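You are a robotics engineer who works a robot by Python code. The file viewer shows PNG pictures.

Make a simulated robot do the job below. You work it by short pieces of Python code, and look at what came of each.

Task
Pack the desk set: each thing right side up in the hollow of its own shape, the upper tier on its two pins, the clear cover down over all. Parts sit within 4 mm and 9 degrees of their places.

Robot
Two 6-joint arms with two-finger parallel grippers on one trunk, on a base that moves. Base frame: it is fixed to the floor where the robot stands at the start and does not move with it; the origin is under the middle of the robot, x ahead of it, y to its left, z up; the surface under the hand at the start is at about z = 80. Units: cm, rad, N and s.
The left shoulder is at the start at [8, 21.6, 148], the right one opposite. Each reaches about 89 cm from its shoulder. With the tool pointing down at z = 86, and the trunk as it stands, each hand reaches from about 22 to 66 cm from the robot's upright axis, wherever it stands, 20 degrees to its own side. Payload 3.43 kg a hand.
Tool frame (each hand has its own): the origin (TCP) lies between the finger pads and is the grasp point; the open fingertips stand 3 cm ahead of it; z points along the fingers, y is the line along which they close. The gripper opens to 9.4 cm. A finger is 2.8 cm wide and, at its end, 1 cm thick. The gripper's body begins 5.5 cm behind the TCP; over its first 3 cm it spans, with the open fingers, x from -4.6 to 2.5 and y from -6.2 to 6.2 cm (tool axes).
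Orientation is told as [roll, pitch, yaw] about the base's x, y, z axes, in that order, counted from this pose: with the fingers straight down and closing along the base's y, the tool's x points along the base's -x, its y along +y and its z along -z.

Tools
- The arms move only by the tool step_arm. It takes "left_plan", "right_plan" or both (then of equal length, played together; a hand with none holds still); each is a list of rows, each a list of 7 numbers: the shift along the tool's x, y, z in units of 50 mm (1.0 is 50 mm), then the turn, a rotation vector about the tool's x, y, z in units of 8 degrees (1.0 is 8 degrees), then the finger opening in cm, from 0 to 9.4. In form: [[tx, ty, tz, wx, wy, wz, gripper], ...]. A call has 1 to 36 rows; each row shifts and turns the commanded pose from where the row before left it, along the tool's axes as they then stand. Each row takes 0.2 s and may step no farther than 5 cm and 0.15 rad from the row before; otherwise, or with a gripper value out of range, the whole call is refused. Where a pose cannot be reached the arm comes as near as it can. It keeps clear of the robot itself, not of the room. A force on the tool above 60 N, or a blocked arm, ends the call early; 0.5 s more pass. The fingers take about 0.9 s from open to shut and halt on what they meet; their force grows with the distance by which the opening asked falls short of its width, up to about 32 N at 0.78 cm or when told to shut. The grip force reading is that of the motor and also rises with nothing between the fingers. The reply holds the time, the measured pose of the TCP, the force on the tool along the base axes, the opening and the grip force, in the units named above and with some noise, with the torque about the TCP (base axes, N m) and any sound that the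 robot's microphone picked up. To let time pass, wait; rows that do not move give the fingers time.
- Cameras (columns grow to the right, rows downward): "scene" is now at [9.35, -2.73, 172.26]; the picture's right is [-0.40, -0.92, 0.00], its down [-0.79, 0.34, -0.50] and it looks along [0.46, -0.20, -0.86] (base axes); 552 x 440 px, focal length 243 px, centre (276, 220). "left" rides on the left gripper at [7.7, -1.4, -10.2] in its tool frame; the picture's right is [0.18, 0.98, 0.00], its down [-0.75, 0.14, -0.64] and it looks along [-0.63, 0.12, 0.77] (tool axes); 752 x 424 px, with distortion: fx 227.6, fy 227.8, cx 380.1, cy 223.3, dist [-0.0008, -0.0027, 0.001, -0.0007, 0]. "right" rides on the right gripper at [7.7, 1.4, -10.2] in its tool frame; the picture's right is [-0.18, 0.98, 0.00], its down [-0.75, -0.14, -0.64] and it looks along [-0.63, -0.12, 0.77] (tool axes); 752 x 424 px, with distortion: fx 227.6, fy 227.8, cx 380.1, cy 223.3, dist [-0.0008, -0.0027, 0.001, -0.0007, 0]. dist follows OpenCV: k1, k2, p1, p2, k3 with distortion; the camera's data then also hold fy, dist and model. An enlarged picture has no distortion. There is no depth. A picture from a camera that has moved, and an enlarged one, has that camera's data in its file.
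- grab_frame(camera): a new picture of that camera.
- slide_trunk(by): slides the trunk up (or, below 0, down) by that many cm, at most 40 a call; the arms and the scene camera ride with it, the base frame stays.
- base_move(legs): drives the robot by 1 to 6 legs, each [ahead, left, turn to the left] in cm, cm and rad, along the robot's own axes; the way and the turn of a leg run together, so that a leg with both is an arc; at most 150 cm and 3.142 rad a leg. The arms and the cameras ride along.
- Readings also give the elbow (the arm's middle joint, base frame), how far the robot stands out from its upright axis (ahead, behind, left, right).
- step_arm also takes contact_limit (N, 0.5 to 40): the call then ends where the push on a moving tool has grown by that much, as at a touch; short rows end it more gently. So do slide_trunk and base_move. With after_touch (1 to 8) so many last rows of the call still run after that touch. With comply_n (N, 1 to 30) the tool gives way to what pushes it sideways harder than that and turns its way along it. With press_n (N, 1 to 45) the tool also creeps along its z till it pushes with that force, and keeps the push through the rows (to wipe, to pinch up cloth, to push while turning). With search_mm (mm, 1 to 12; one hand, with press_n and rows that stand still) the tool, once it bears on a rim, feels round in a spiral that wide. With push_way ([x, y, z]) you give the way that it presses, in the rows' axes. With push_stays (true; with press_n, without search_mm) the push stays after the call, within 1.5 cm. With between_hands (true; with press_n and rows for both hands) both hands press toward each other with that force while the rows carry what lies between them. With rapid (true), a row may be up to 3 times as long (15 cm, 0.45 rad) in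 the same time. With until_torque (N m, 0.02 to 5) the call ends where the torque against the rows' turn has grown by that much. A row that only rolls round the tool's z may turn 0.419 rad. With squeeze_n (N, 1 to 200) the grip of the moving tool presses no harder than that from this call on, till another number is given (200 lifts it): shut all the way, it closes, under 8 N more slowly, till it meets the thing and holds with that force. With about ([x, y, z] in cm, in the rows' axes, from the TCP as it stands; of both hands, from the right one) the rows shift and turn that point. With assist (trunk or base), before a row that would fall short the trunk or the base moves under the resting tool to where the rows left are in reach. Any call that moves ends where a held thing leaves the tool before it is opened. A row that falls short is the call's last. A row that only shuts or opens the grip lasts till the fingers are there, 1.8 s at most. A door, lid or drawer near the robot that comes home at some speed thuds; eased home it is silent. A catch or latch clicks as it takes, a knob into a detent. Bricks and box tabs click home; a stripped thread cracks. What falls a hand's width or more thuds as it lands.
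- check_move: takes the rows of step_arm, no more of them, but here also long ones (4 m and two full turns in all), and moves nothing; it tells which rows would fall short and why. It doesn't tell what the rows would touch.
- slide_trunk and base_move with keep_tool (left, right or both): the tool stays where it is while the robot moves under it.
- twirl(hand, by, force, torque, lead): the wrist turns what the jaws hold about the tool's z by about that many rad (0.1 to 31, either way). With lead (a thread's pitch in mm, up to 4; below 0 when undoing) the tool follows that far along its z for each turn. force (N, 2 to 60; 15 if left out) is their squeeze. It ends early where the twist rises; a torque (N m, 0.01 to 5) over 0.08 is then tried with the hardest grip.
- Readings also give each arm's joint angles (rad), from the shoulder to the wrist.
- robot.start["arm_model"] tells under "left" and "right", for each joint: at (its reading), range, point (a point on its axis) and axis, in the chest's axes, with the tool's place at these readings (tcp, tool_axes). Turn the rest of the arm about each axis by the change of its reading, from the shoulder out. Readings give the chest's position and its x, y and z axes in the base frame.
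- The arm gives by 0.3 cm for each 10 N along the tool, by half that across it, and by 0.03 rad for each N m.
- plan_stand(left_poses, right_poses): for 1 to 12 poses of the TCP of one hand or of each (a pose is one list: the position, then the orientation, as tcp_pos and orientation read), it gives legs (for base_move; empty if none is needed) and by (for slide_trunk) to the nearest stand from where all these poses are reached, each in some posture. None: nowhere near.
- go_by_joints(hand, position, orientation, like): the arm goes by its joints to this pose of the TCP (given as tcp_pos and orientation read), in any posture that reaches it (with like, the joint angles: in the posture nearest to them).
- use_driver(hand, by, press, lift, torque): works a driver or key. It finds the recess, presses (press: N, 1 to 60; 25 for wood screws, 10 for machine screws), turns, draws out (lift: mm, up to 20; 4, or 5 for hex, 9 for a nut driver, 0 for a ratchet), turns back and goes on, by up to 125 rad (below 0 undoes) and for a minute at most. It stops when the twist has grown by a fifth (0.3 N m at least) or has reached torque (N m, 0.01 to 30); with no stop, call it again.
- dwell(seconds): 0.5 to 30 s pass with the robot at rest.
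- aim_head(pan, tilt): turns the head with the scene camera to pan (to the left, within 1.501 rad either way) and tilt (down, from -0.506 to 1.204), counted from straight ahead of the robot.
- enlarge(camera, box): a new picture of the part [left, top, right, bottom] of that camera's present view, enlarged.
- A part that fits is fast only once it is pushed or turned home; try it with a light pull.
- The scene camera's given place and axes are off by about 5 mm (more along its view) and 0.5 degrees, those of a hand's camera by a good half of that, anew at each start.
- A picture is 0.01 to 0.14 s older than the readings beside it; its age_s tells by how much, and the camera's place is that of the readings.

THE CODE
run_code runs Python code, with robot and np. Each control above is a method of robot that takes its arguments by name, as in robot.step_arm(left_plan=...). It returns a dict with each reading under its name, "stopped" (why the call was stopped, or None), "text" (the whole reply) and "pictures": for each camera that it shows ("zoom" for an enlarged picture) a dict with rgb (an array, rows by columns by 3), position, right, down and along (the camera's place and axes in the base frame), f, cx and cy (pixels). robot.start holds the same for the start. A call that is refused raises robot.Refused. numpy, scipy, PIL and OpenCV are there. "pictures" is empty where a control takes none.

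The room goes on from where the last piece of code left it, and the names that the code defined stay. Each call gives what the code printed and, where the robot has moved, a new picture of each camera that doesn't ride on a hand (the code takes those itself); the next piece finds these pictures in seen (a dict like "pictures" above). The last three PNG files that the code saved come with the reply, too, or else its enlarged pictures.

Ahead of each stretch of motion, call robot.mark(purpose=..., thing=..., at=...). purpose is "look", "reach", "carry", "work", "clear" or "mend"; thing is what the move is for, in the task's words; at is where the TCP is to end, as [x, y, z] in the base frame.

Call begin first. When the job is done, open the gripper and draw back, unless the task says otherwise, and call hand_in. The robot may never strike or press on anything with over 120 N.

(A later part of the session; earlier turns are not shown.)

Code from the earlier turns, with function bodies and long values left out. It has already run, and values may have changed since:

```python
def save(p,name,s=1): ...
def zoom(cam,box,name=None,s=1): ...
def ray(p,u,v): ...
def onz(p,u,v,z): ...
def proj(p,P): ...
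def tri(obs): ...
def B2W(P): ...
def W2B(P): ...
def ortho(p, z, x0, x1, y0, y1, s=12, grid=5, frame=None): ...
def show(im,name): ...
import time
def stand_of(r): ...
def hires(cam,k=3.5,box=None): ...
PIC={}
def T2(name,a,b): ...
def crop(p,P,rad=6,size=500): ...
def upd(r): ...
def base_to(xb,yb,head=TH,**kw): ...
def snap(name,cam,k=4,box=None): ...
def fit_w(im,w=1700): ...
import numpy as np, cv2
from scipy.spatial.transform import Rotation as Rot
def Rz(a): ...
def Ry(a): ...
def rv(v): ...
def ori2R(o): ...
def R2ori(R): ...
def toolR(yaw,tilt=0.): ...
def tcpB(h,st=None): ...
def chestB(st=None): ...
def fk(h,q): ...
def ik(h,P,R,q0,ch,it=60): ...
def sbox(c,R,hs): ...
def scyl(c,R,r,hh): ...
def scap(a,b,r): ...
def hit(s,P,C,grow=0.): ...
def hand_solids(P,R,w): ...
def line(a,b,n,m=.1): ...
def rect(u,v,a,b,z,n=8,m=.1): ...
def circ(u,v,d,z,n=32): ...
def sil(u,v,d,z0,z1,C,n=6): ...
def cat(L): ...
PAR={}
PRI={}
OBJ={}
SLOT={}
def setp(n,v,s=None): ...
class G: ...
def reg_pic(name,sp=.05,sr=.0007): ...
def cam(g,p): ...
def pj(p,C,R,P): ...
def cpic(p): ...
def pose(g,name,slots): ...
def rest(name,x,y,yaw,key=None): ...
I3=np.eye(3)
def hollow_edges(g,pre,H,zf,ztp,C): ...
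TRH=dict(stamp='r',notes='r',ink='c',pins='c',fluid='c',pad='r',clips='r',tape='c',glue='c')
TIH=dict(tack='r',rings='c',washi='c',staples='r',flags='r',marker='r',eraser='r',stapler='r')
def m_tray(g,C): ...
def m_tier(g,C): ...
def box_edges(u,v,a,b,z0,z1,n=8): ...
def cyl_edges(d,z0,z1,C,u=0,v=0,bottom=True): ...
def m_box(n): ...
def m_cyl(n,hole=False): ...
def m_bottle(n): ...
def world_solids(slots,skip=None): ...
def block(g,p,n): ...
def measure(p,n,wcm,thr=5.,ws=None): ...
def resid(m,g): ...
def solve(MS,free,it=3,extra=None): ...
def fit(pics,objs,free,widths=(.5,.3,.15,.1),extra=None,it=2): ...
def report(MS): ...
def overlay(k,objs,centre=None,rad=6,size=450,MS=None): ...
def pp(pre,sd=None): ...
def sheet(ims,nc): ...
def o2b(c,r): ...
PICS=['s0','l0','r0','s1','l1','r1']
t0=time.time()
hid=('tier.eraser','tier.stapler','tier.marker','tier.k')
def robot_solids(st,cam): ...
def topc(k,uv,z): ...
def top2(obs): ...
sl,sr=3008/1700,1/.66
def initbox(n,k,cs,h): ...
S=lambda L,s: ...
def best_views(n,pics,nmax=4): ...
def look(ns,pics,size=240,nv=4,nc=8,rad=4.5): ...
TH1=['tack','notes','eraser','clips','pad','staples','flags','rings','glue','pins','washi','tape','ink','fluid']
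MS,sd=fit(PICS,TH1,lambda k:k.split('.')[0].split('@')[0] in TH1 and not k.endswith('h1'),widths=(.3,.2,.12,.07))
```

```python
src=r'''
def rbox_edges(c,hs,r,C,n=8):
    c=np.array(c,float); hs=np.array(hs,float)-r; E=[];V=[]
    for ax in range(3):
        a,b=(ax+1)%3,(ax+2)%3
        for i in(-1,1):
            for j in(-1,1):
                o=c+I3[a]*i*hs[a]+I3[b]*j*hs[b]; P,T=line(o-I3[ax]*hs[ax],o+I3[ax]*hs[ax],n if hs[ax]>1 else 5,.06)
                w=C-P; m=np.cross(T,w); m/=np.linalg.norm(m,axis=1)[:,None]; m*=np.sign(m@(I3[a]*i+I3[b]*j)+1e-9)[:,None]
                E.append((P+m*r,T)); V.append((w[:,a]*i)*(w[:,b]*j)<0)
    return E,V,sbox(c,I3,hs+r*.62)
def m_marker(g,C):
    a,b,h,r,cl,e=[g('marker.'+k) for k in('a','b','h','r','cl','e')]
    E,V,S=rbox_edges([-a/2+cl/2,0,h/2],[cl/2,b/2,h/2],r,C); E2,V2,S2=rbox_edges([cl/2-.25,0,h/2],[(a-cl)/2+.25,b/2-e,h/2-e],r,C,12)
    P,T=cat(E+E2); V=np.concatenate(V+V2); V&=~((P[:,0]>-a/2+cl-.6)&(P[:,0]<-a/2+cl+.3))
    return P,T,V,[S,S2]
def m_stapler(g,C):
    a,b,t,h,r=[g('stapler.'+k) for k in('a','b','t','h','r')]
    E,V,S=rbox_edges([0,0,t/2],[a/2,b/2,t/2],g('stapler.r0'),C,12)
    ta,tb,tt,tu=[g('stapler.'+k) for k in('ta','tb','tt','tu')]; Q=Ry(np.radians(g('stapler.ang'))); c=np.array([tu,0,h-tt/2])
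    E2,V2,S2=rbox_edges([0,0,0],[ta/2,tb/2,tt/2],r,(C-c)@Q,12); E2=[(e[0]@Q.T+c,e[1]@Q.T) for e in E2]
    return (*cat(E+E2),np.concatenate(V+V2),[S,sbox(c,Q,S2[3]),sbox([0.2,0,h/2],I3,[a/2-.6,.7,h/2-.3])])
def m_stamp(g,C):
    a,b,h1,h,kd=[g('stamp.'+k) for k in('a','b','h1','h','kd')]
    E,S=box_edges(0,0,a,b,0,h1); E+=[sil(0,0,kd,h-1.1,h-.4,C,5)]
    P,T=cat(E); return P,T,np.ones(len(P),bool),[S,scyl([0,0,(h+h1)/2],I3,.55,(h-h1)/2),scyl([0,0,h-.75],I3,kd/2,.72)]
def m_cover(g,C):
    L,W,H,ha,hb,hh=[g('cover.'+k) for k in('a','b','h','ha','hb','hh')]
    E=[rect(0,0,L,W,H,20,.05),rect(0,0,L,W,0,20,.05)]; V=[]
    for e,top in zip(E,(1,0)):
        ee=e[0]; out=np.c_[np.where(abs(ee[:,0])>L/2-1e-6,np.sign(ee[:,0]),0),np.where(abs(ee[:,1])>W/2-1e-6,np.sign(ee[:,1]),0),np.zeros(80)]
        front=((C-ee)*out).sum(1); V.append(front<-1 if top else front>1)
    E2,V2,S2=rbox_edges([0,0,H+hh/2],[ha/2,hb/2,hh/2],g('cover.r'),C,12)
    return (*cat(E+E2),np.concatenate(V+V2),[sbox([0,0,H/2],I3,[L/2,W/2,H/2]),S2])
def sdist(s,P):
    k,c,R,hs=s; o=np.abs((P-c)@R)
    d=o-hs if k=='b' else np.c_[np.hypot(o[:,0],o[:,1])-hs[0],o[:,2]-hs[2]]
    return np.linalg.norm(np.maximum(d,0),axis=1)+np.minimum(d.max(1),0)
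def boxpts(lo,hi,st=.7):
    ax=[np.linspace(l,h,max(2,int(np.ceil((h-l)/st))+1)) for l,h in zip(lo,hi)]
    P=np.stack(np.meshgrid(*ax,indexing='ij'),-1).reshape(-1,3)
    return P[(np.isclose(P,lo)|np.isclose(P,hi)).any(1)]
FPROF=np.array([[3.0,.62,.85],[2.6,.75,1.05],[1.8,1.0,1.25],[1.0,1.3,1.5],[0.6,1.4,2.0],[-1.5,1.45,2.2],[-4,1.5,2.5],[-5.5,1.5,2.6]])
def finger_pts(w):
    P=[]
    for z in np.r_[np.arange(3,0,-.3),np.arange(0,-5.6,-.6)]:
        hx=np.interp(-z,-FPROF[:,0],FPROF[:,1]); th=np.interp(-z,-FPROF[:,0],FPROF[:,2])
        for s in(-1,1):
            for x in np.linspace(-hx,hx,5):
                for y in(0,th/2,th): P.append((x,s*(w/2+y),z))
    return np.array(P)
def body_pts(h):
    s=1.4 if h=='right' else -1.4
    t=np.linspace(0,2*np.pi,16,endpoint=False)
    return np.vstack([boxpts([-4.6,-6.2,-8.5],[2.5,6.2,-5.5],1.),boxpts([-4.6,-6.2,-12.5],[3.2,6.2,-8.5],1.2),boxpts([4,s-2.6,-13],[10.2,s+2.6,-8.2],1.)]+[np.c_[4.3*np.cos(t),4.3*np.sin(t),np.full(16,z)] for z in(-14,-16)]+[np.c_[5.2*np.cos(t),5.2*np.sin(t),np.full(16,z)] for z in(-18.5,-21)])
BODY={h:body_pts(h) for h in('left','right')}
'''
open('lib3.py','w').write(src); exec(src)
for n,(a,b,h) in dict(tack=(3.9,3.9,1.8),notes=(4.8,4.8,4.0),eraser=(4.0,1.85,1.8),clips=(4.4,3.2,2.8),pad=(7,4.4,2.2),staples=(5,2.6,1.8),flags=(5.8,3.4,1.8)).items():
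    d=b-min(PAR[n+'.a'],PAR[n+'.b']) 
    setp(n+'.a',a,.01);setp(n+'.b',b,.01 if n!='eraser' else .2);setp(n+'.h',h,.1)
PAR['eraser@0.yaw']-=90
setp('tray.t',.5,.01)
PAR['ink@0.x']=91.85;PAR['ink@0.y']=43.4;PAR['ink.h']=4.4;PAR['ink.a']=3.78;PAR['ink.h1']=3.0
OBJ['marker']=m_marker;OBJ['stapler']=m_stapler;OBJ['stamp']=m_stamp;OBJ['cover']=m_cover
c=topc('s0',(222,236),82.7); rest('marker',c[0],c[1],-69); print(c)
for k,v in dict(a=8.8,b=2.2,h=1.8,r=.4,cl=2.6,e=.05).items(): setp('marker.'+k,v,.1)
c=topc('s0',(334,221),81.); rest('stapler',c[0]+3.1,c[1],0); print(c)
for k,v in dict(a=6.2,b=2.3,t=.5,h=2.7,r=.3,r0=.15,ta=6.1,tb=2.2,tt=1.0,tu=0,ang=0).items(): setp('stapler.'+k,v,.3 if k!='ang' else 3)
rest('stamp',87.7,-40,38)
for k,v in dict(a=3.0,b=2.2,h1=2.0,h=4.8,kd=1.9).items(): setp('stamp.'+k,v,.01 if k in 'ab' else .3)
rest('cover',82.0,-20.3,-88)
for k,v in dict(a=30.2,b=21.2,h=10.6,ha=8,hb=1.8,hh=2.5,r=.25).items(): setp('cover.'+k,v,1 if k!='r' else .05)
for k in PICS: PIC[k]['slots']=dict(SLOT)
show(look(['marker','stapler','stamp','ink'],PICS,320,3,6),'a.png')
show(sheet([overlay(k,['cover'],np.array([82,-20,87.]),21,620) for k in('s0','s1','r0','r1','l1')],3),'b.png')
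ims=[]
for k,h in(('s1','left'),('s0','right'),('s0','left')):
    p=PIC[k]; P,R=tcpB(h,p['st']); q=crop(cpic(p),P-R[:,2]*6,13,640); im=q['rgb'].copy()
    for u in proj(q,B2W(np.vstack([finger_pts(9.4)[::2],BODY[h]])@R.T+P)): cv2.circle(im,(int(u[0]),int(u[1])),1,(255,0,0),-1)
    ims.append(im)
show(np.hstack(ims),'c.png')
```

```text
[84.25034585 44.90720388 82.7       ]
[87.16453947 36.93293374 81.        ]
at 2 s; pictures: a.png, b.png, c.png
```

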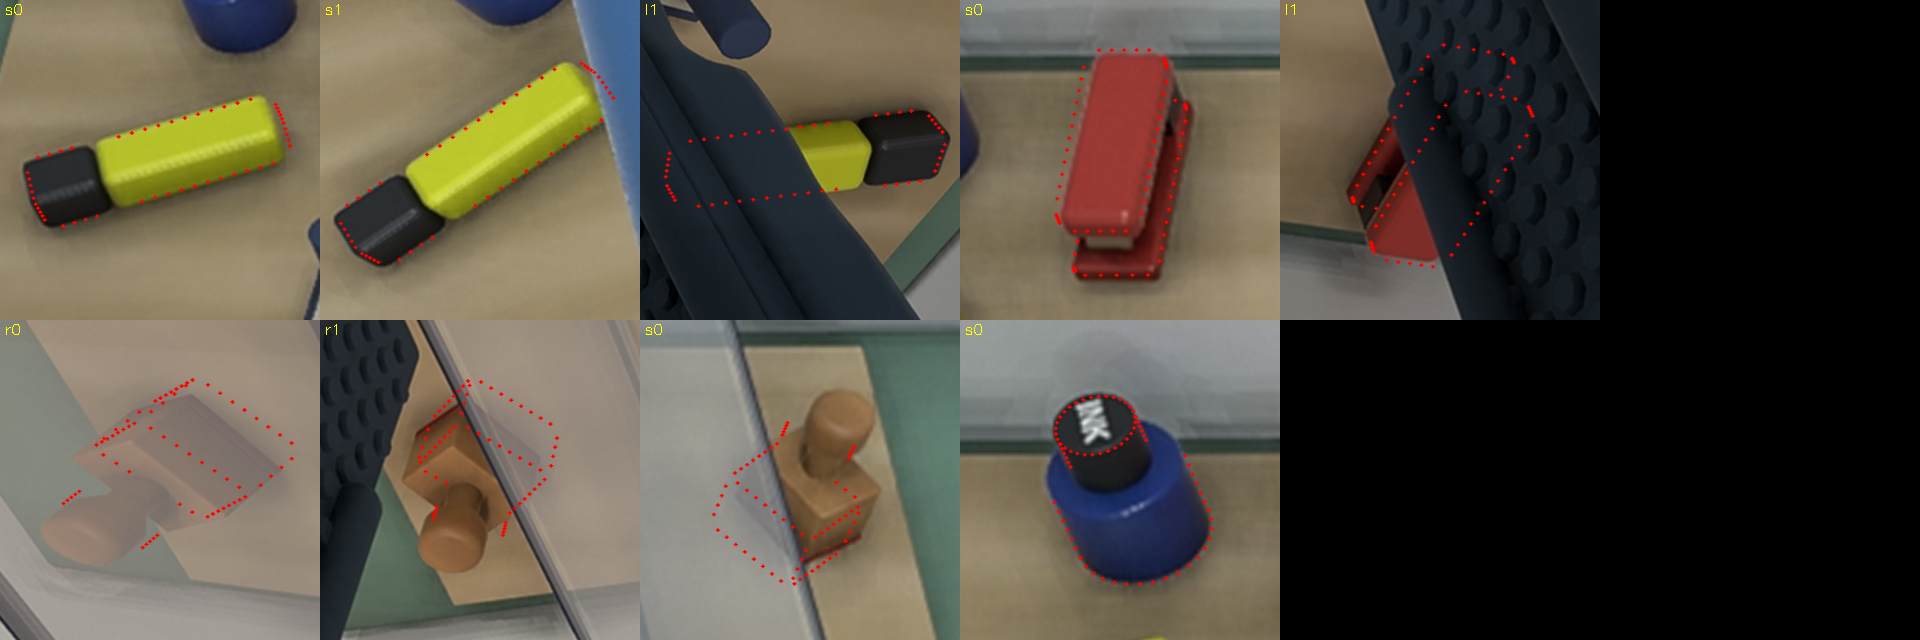

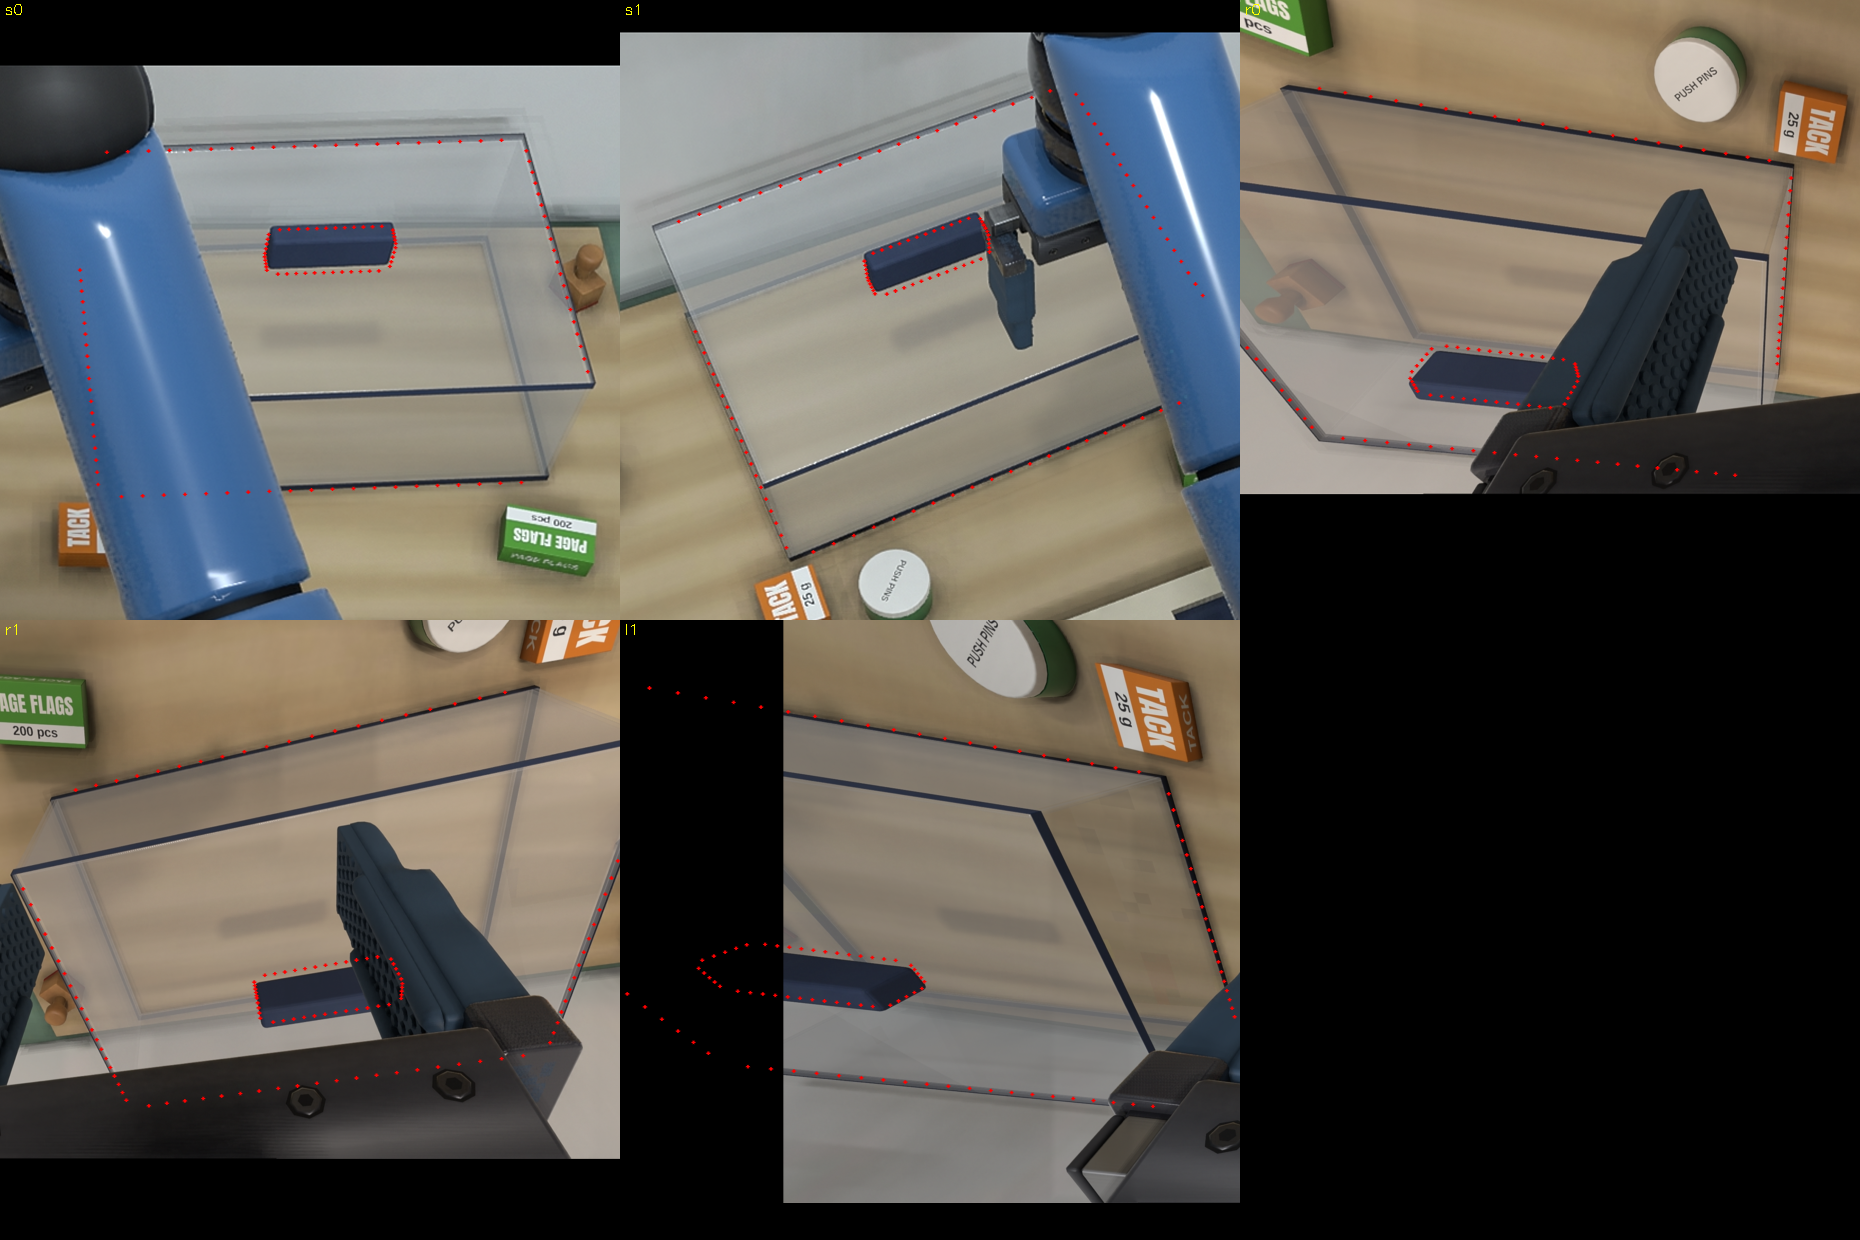

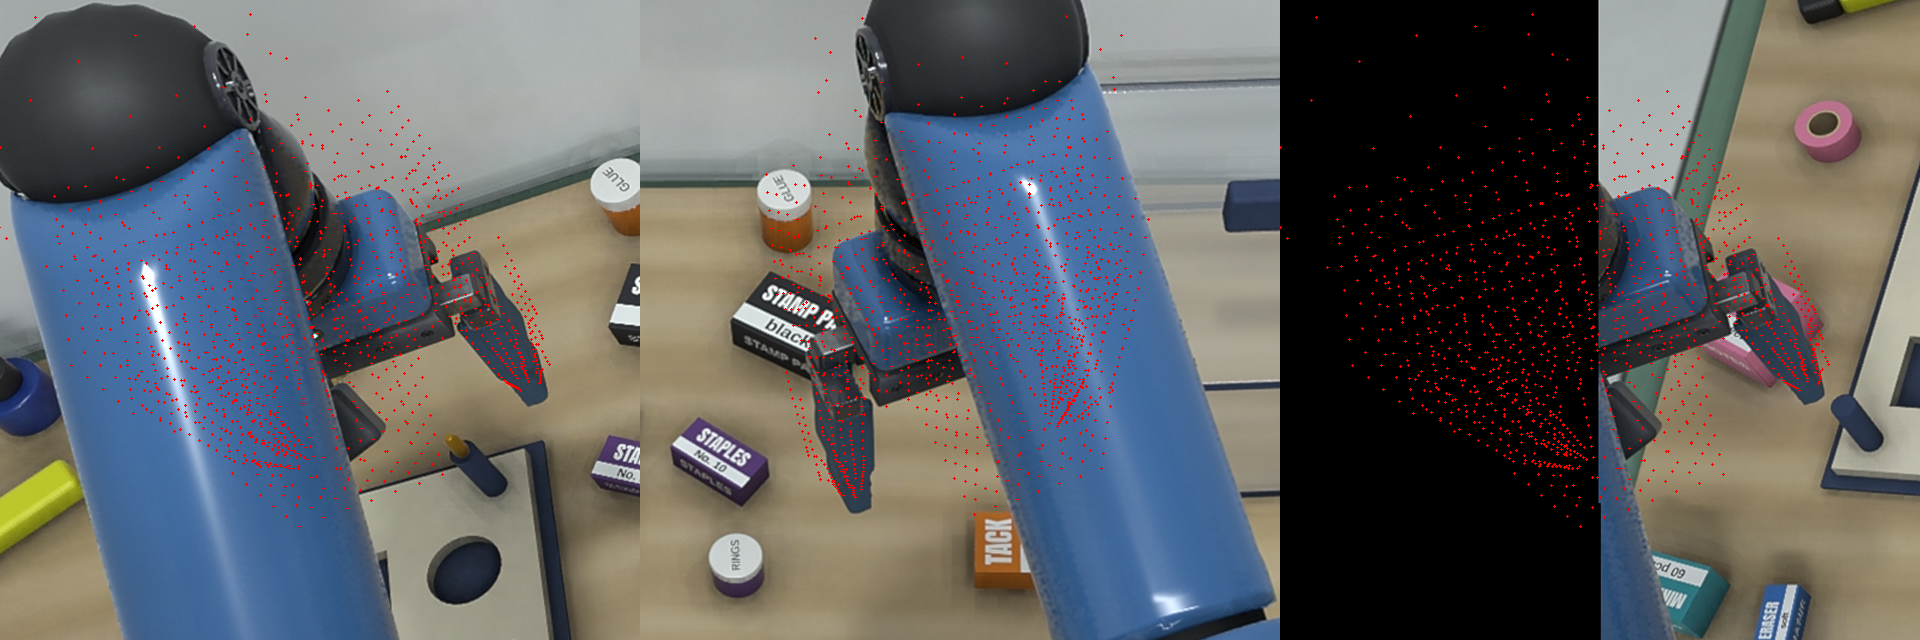

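```python
PAR['stamp@0.x']=87.9;PAR['stamp@0.y']=-40.3;PAR['stamp.h']=5;PAR['stamp.kd']=1.8
PAR['marker@0.y']+=.2;PAR['marker@0.x']-=.1
PAR['cover@0.x']=82.3;PAR['cover@0.y']=-20.4;PAR['cover.h']=10.8;PAR['cover.hh']=2.2
TH2=['marker','stapler','stamp','ink','cover']
isof=lambda L:(lambda k:k.split('.')[0].split('@')[0] in L and k not in('ink.h1','fluid.h1'))
MS,sd=fit(PICS,TH2,isof(TH2),widths=(.35,.25,.15,.1))
THINGS=TH1+['marker','stapler','stamp']
MS,sd=fit(PICS,THINGS+['tray','tier','cover'],lambda k:not k.startswith(('tier.stapler','tier.k')) and k not in('ink.h1','fluid.h1'),widths=(.1,.07,.06))
for n in THINGS+['cover','zt','tray@','tier@','cam.']: pp(n)
show(look(['marker','stapler','stamp','ink','eraser','clips'],PICS,320,3,6),'a.png')
show(sheet([overlay(k,['cover'],np.array([82,-20,87.]),21,620) for k in('s0','s1','r0','r1','l1')],3),'b.png')
```

```text
tack {'.a': np.float64(3.894), '.b': np.float64(3.894), '.h': np.float64(1.744), '@0.x': np.float64(67.345), '@0.y': np.float64(-4.688), '@0.yaw': np.float64(-181.38)}
notes {'.a': np.float64(4.799), '.b': np.float64(4.788), '.h': np.float64(3.954), '@0.x': np.float64(58.378), '@0.y': np.float64(46.584), '@0.yaw': np.float64(-118.594)}
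eraser {'.a': np.float64(3.996), '.b': np.float64(1.776), '.h': np.float64(1.765), '@0.x': np.float64(40.456), '@0.y': np.float64(41.626), '@0.yaw': np.float64(-0.087)}
clips {'.a': np.float64(4.399), '.b': np.float64(3.197), '.h': np.float64(2.731), '@0.x': np.float64(42.183), '@0.y': np.float64(47.801), '@0.yaw': np.float64(74.386)}
pad {'.a': np.float64(6.996), '.b': np.float64(4.396), '.h': np.float64(2.142), '@0.x': np.float64(82.65), '@0.y': np.float64(7.122), '@0.yaw': np.float64(-120.58)}
staples {'.a': np.float64(4.995), '.b': np.float64(2.589), '.h': np.float64(1.753), '@0.x': np.float64(73.42), '@0.y': np.float64(11.529), '@0.yaw': np.float64(-126.022)}
flags {'.a': np.float64(5.792), '.b': np.float64(3.395), '.h': np.float64(1.739), '@0.x': np.float64(66.686), '@0.y': np.float64(-34.849), '@0.yaw': np.float64(76.743)}
rings {'.a': np.float64(2.87), '.h': np.float64(2.129), '@0.x': np.float64(66.321), '@0.y': np.float64(10.285), '@0.yaw': np.float64(0.193)}
glue {'.a': np.float64(3.164), '.h': np.float64(3.894), '@0.x': np.float64(91.101), '@0.y': np.float64(8.218), '@0.yaw': np.float64(-0.307)}
pins {'.a': np.float64(4.461), '.h': np.float64(2.911), '@0.x': np.float64(65.467), '@0.y': np.float64(-11.071), '@0.yaw': np.float64(1.529)}
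washi {'.a': np.float64(3.494), '.h': np.float64(1.785), '@0.x': np.float64(72.68), '@0.y': np.float64(45.404), '@0.yaw': np.float64(-0.157), '.i': np.float64(1.777)}
tape {'.a': np.float64(5.202), '.h': np.float64(1.881), '@0.x': np.float64(89.228), '@0.y': np.float64(27.33), '@0.yaw': np.float64(-0.146), '.i': np.float64(2.666)}
ink {'@0.x': np.float64(91.862), '@0.y': np.float64(43.472), '@0.yaw': np.float64(0.017), '.a': np.float64(3.688), '.h1': 3.0, '.h': np.float64(4.471), '.cd': np.float64(2.208)}
fluid {'@0.x': np.float64(43.6), '@0.y': np.float64(22.261), '@0.yaw': np.float64(0.097), '.a': np.float64(2.564), '.h1': 3.3, '.h': np.float64(4.884), '.cd': np.float64(1.771)}
marker {'@0.x': np.float64(84.215), '@0.y': np.float64(45.178), '@0.yaw': np.float64(-68.484), '.a': np.float64(8.682), '.b': np.float64(2.193), '.h': np.float64(1.78), '.r': np.float64(0.431), '.cl': np.float64(2.6), '.e': np.float64(0.01)}
stapler {'@0.x': np.float64(90.128), '@0.y': np.float64(36.826), '@0.yaw': np.float64(-1.108), '.a': np.float64(6.262), '.b': np.float64(2.306), '.t': np.float64(0.622), '.h': np.float64(2.543), '.r': np.float64(0.316), '.r0': np.float64(0.06), '.ta': np.float64(6.164), '.tb': np.float64(2.153), '.tt': np.float64(0.999), '.tu': np.float64(0.11), '.ang': np.float64(-0.161)}
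stamp {'@0.x': np.float64(88.362), '@0.y': np.float64(-40.741), '@0.yaw': np.float64(27.704), '.a': np.float64(2.996), '.b': np.float64(2.2), '.h1': np.float64(2.118), '.h': np.float64(4.8), '.kd': np.float64(1.764)}
cover {'@0.x': np.float64(82.307), '@0.y': np.float64(-20.351), '@0.yaw': np.float64(-87.709), '.a': np.float64(30.586), '.b': np.float64(21.351), '.h': np.float64(10.671), '.ha': np.float64(7.957), '.hb': np.float64(1.557), '.hh': np.float64(2.639), '.r': np.float64(0.236)}
zt {'': np.float64(80.999)}
tray@ {'0.x': np.float64(63.312), '0.y': np.float64(28.977), '0.yaw': np.float64(-4.936)}
tier@ {'0.x': np.float64(49.487), '0.y': np.float64(-29.205), '0.yaw': np.float64(-91.103)}
cam. {'left.0': np.float64(-0.158), 'left.1': np.float64(0.023), 'left.2': np.float64(0.349), 'left.3': np.float64(0.003), 'left.4': np.float64(0.0), 'left.5': np.float64(-0.002), 'right.0': np.float64(0.119), 'right.1': np.float64(-0.177), 'right.2': np.float64(-0.26), 'right.3': np.float64(0.001), 'right.4': np.float64(0.001), 'right.5': np.float64(0.002), 'scene.0': np.float64(0.179), 'scene.1': np.float64(0.088), 'scene.2': np.float64(-0.788), 'scene.3': np.float64(-0.001), 'scene.4': np.float64(0.0), 'scene.5': np.float64(-0.0)}
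at 2 s; pictures: a.png, b.png
```

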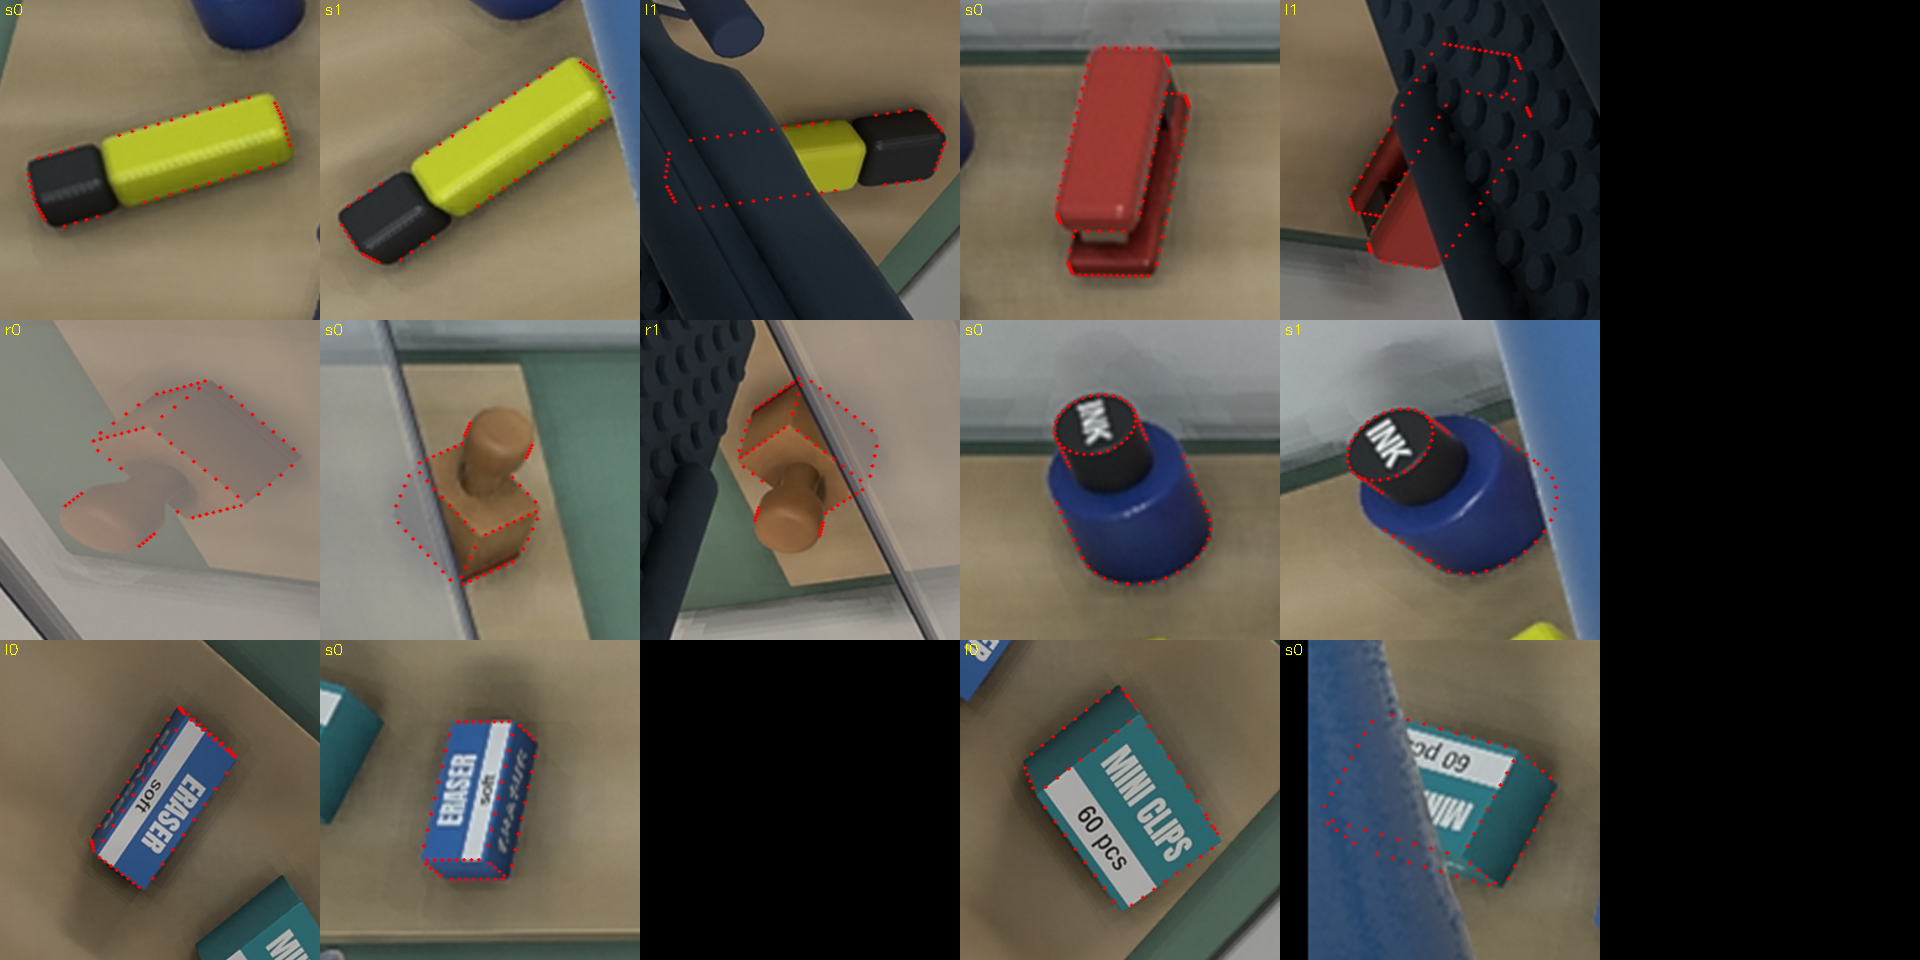

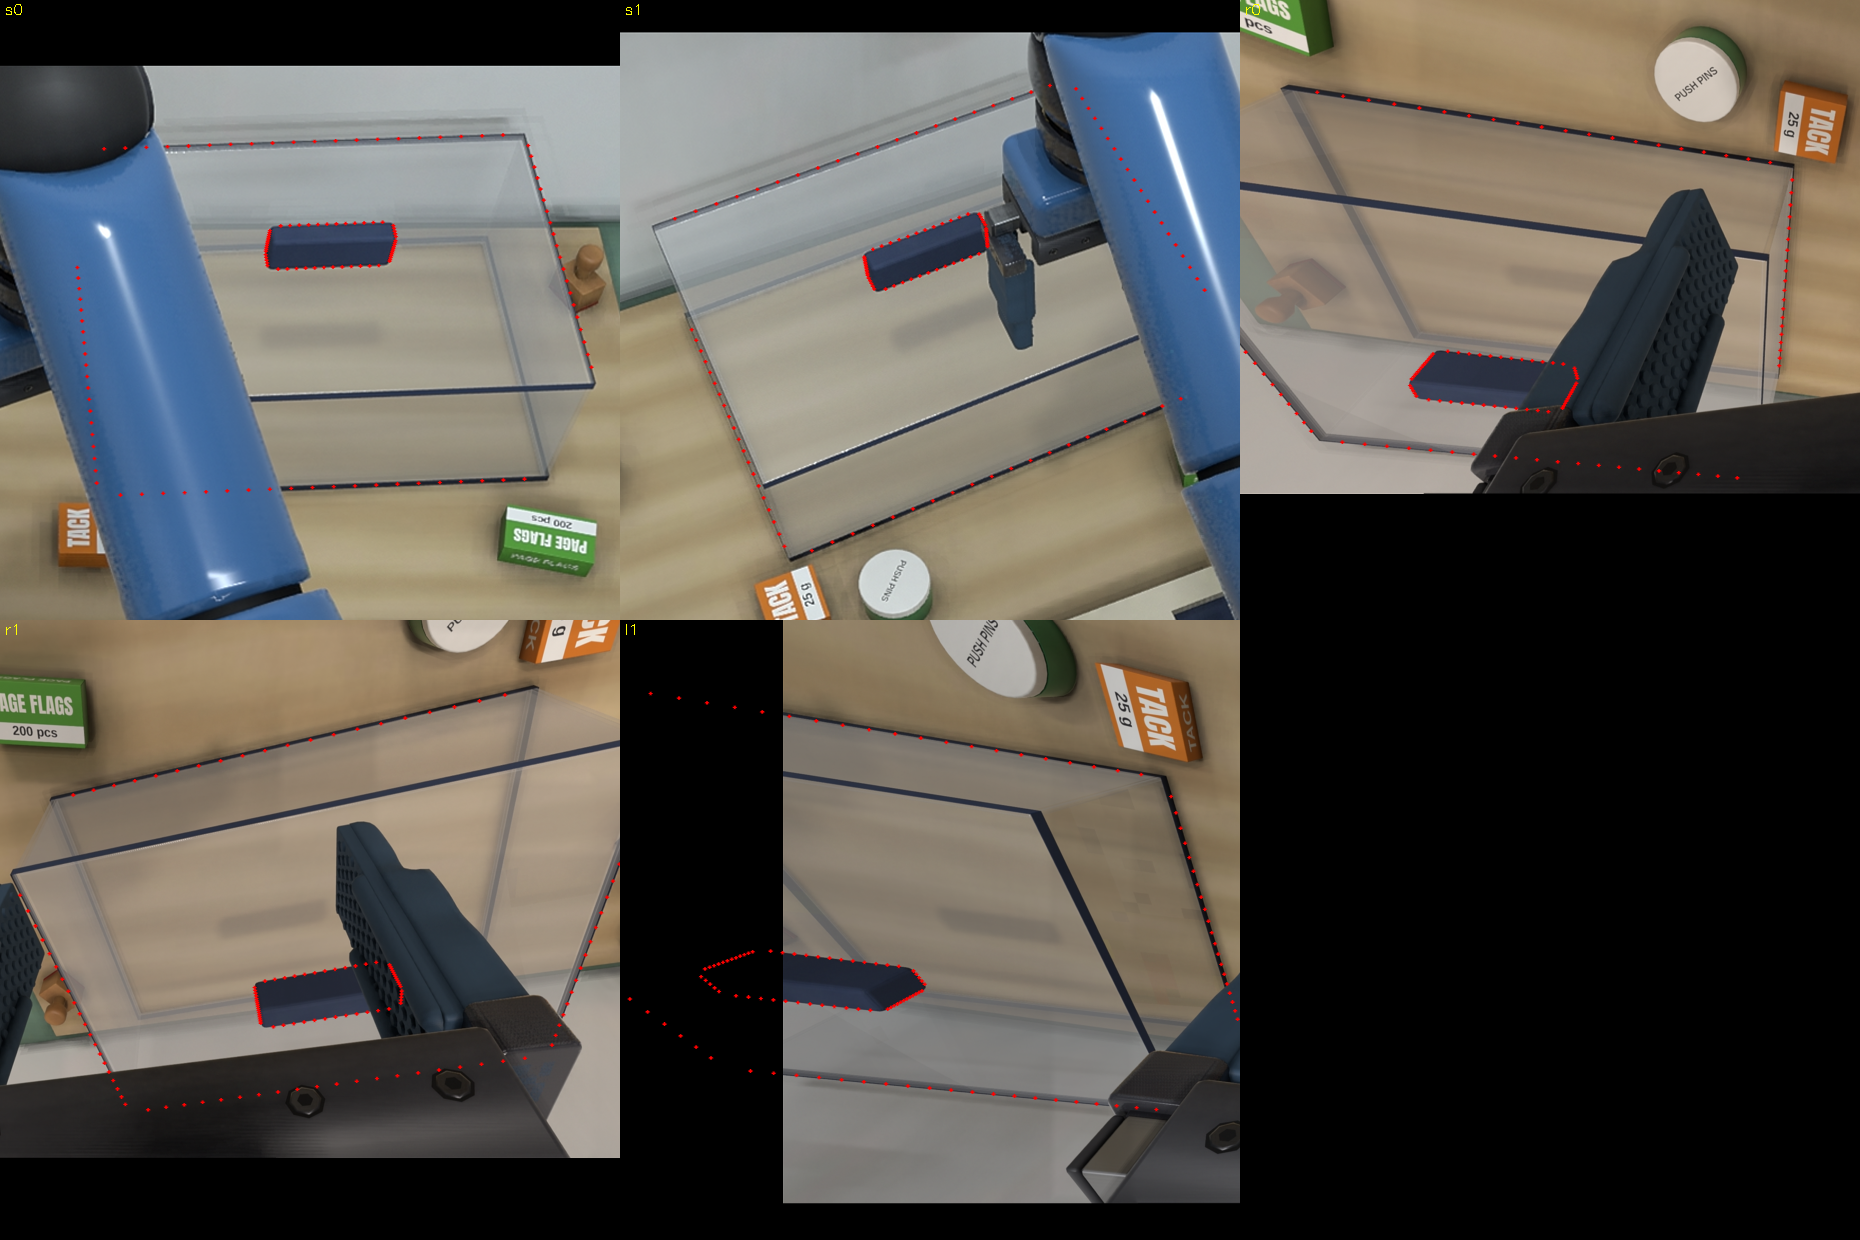

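```python
ims=[]
def cutpx(p,c,half,size):
    s=size/(2*half); M=np.array([[s,0,size/2-s*c[0]],[0,s,size/2-s*c[1]]]); return cv2.warpAffine(p['rgb'],M,(size,size),flags=cv2.INTER_CUBIC)
for k,cs in(('l0',[(1160,680),(1860,790)]),('r0',[(1200,810),(1850,700)])):
    for c in cs:
        im=cutpx(PIC[k],c,120,720); im=np.clip(im.astype(float)*1.8,0,255).astype(np.uint8); ims.append(im)
show(sheet(ims,2),'a.png')
print(PIC['l0']['cx'],PIC['l0']['cy'],PIC['r0']['cx'],PIC['r0']['cy'])
```

```text
1519.9 892.7 1519.9 892.7
at 2 s; pictures: a.png
```

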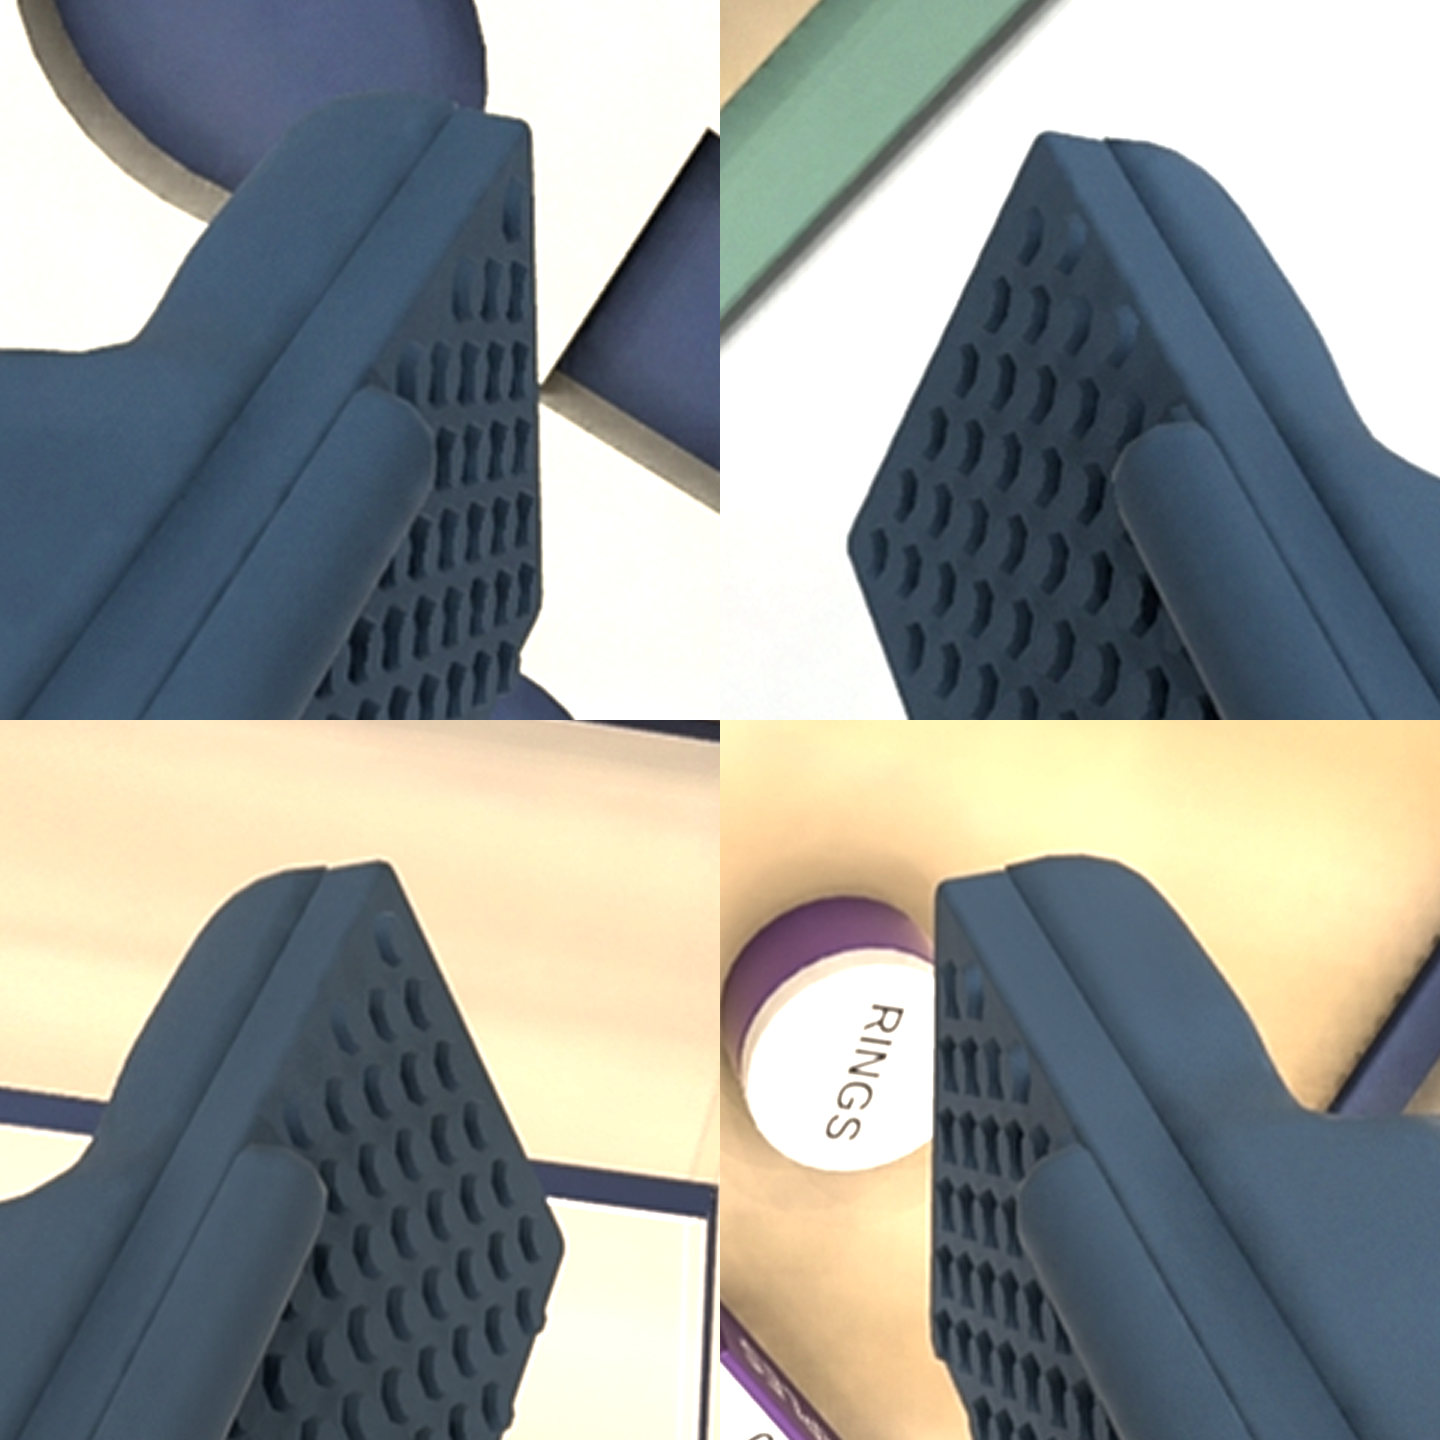

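```python
from scipy.optimize import least_squares
def cp_(c,uv): return np.array(c)+(np.array(uv)-360)/3
TIPOBS={'left':{(1,-1):cp_((1160,680),(529,122)),(-1,-1):cp_((1160,680),(541,606)),(1,1):cp_((1860,790),(322,131)),(-1,1):cp_((1860,790),(126,543))},
'right':{(1,-1):cp_((1200,810),(388,141)),(-1,-1):cp_((1200,810),(564,527)),(1,1):cp_((1850,700),(217,163)),(-1,1):cp_((1850,700),(210,620))}}
MOUNT={}
for h,ks in(('left',['l0','l1']),('right',['r0','r1'])):
    Rs=[];Cs=[]
    for k in ks:
        P,R=tcpB(h,PIC[k]['st']); C,Rc=cam(G(),PIC[k]); Rs.append(R.T@Rc); Cs.append((C-P)@R)
    Rm=Rot.from_matrix(Rs).mean().as_matrix(); Cm=np.mean(Cs,0); MOUNT[h]=(Cm,Rm); print(h,np.round(Cs,2))
    p=PIC[ks[0]]
    def res(x,free_g):
        g,hx=(x[3],1.4) if free_g else (4.7,x[3])
        return np.concatenate([pj(p,x[:3],Rm,np.array([i*hx,j*g,3.]))-uv for (i,j),uv in TIPOBS[h].items()])
    for fg in(1,0):
        s=least_squares(res,np.r_[Cm,4.7 if fg else 1.4],args=(fg,)); print(fg,np.round(s.x,3),np.round(s.fun,1))
```

```text
left [[ 7.4  -1.41 -9.9 ]
 [ 7.49 -1.53 -9.78]]
1 [ 7.39  -1.523 -9.995  4.921] [ 0.2 -0.1 -0.2 -0.1 -0.3  0.   0.3  0.2]
0 [ 7.058 -1.455 -9.412  1.337] [ 0.2 -0.1 -0.2 -0.1 -0.3  0.   0.3  0.2]
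right [[  7.99   1.54 -10.23]
 [  8.11   1.46 -10.28]]
1 [  8.047   1.614 -10.294   4.842] [-0.6  0.1  0.9  1.3 -0.3  0.2  0.1 -1.5]
0 [ 7.81   1.567 -9.903  1.359] [-0.6  0.1  0.9  1.3 -0.3  0.2  0.1 -1.5]
at 2 s; pictures: none, as the robot has not moved
```

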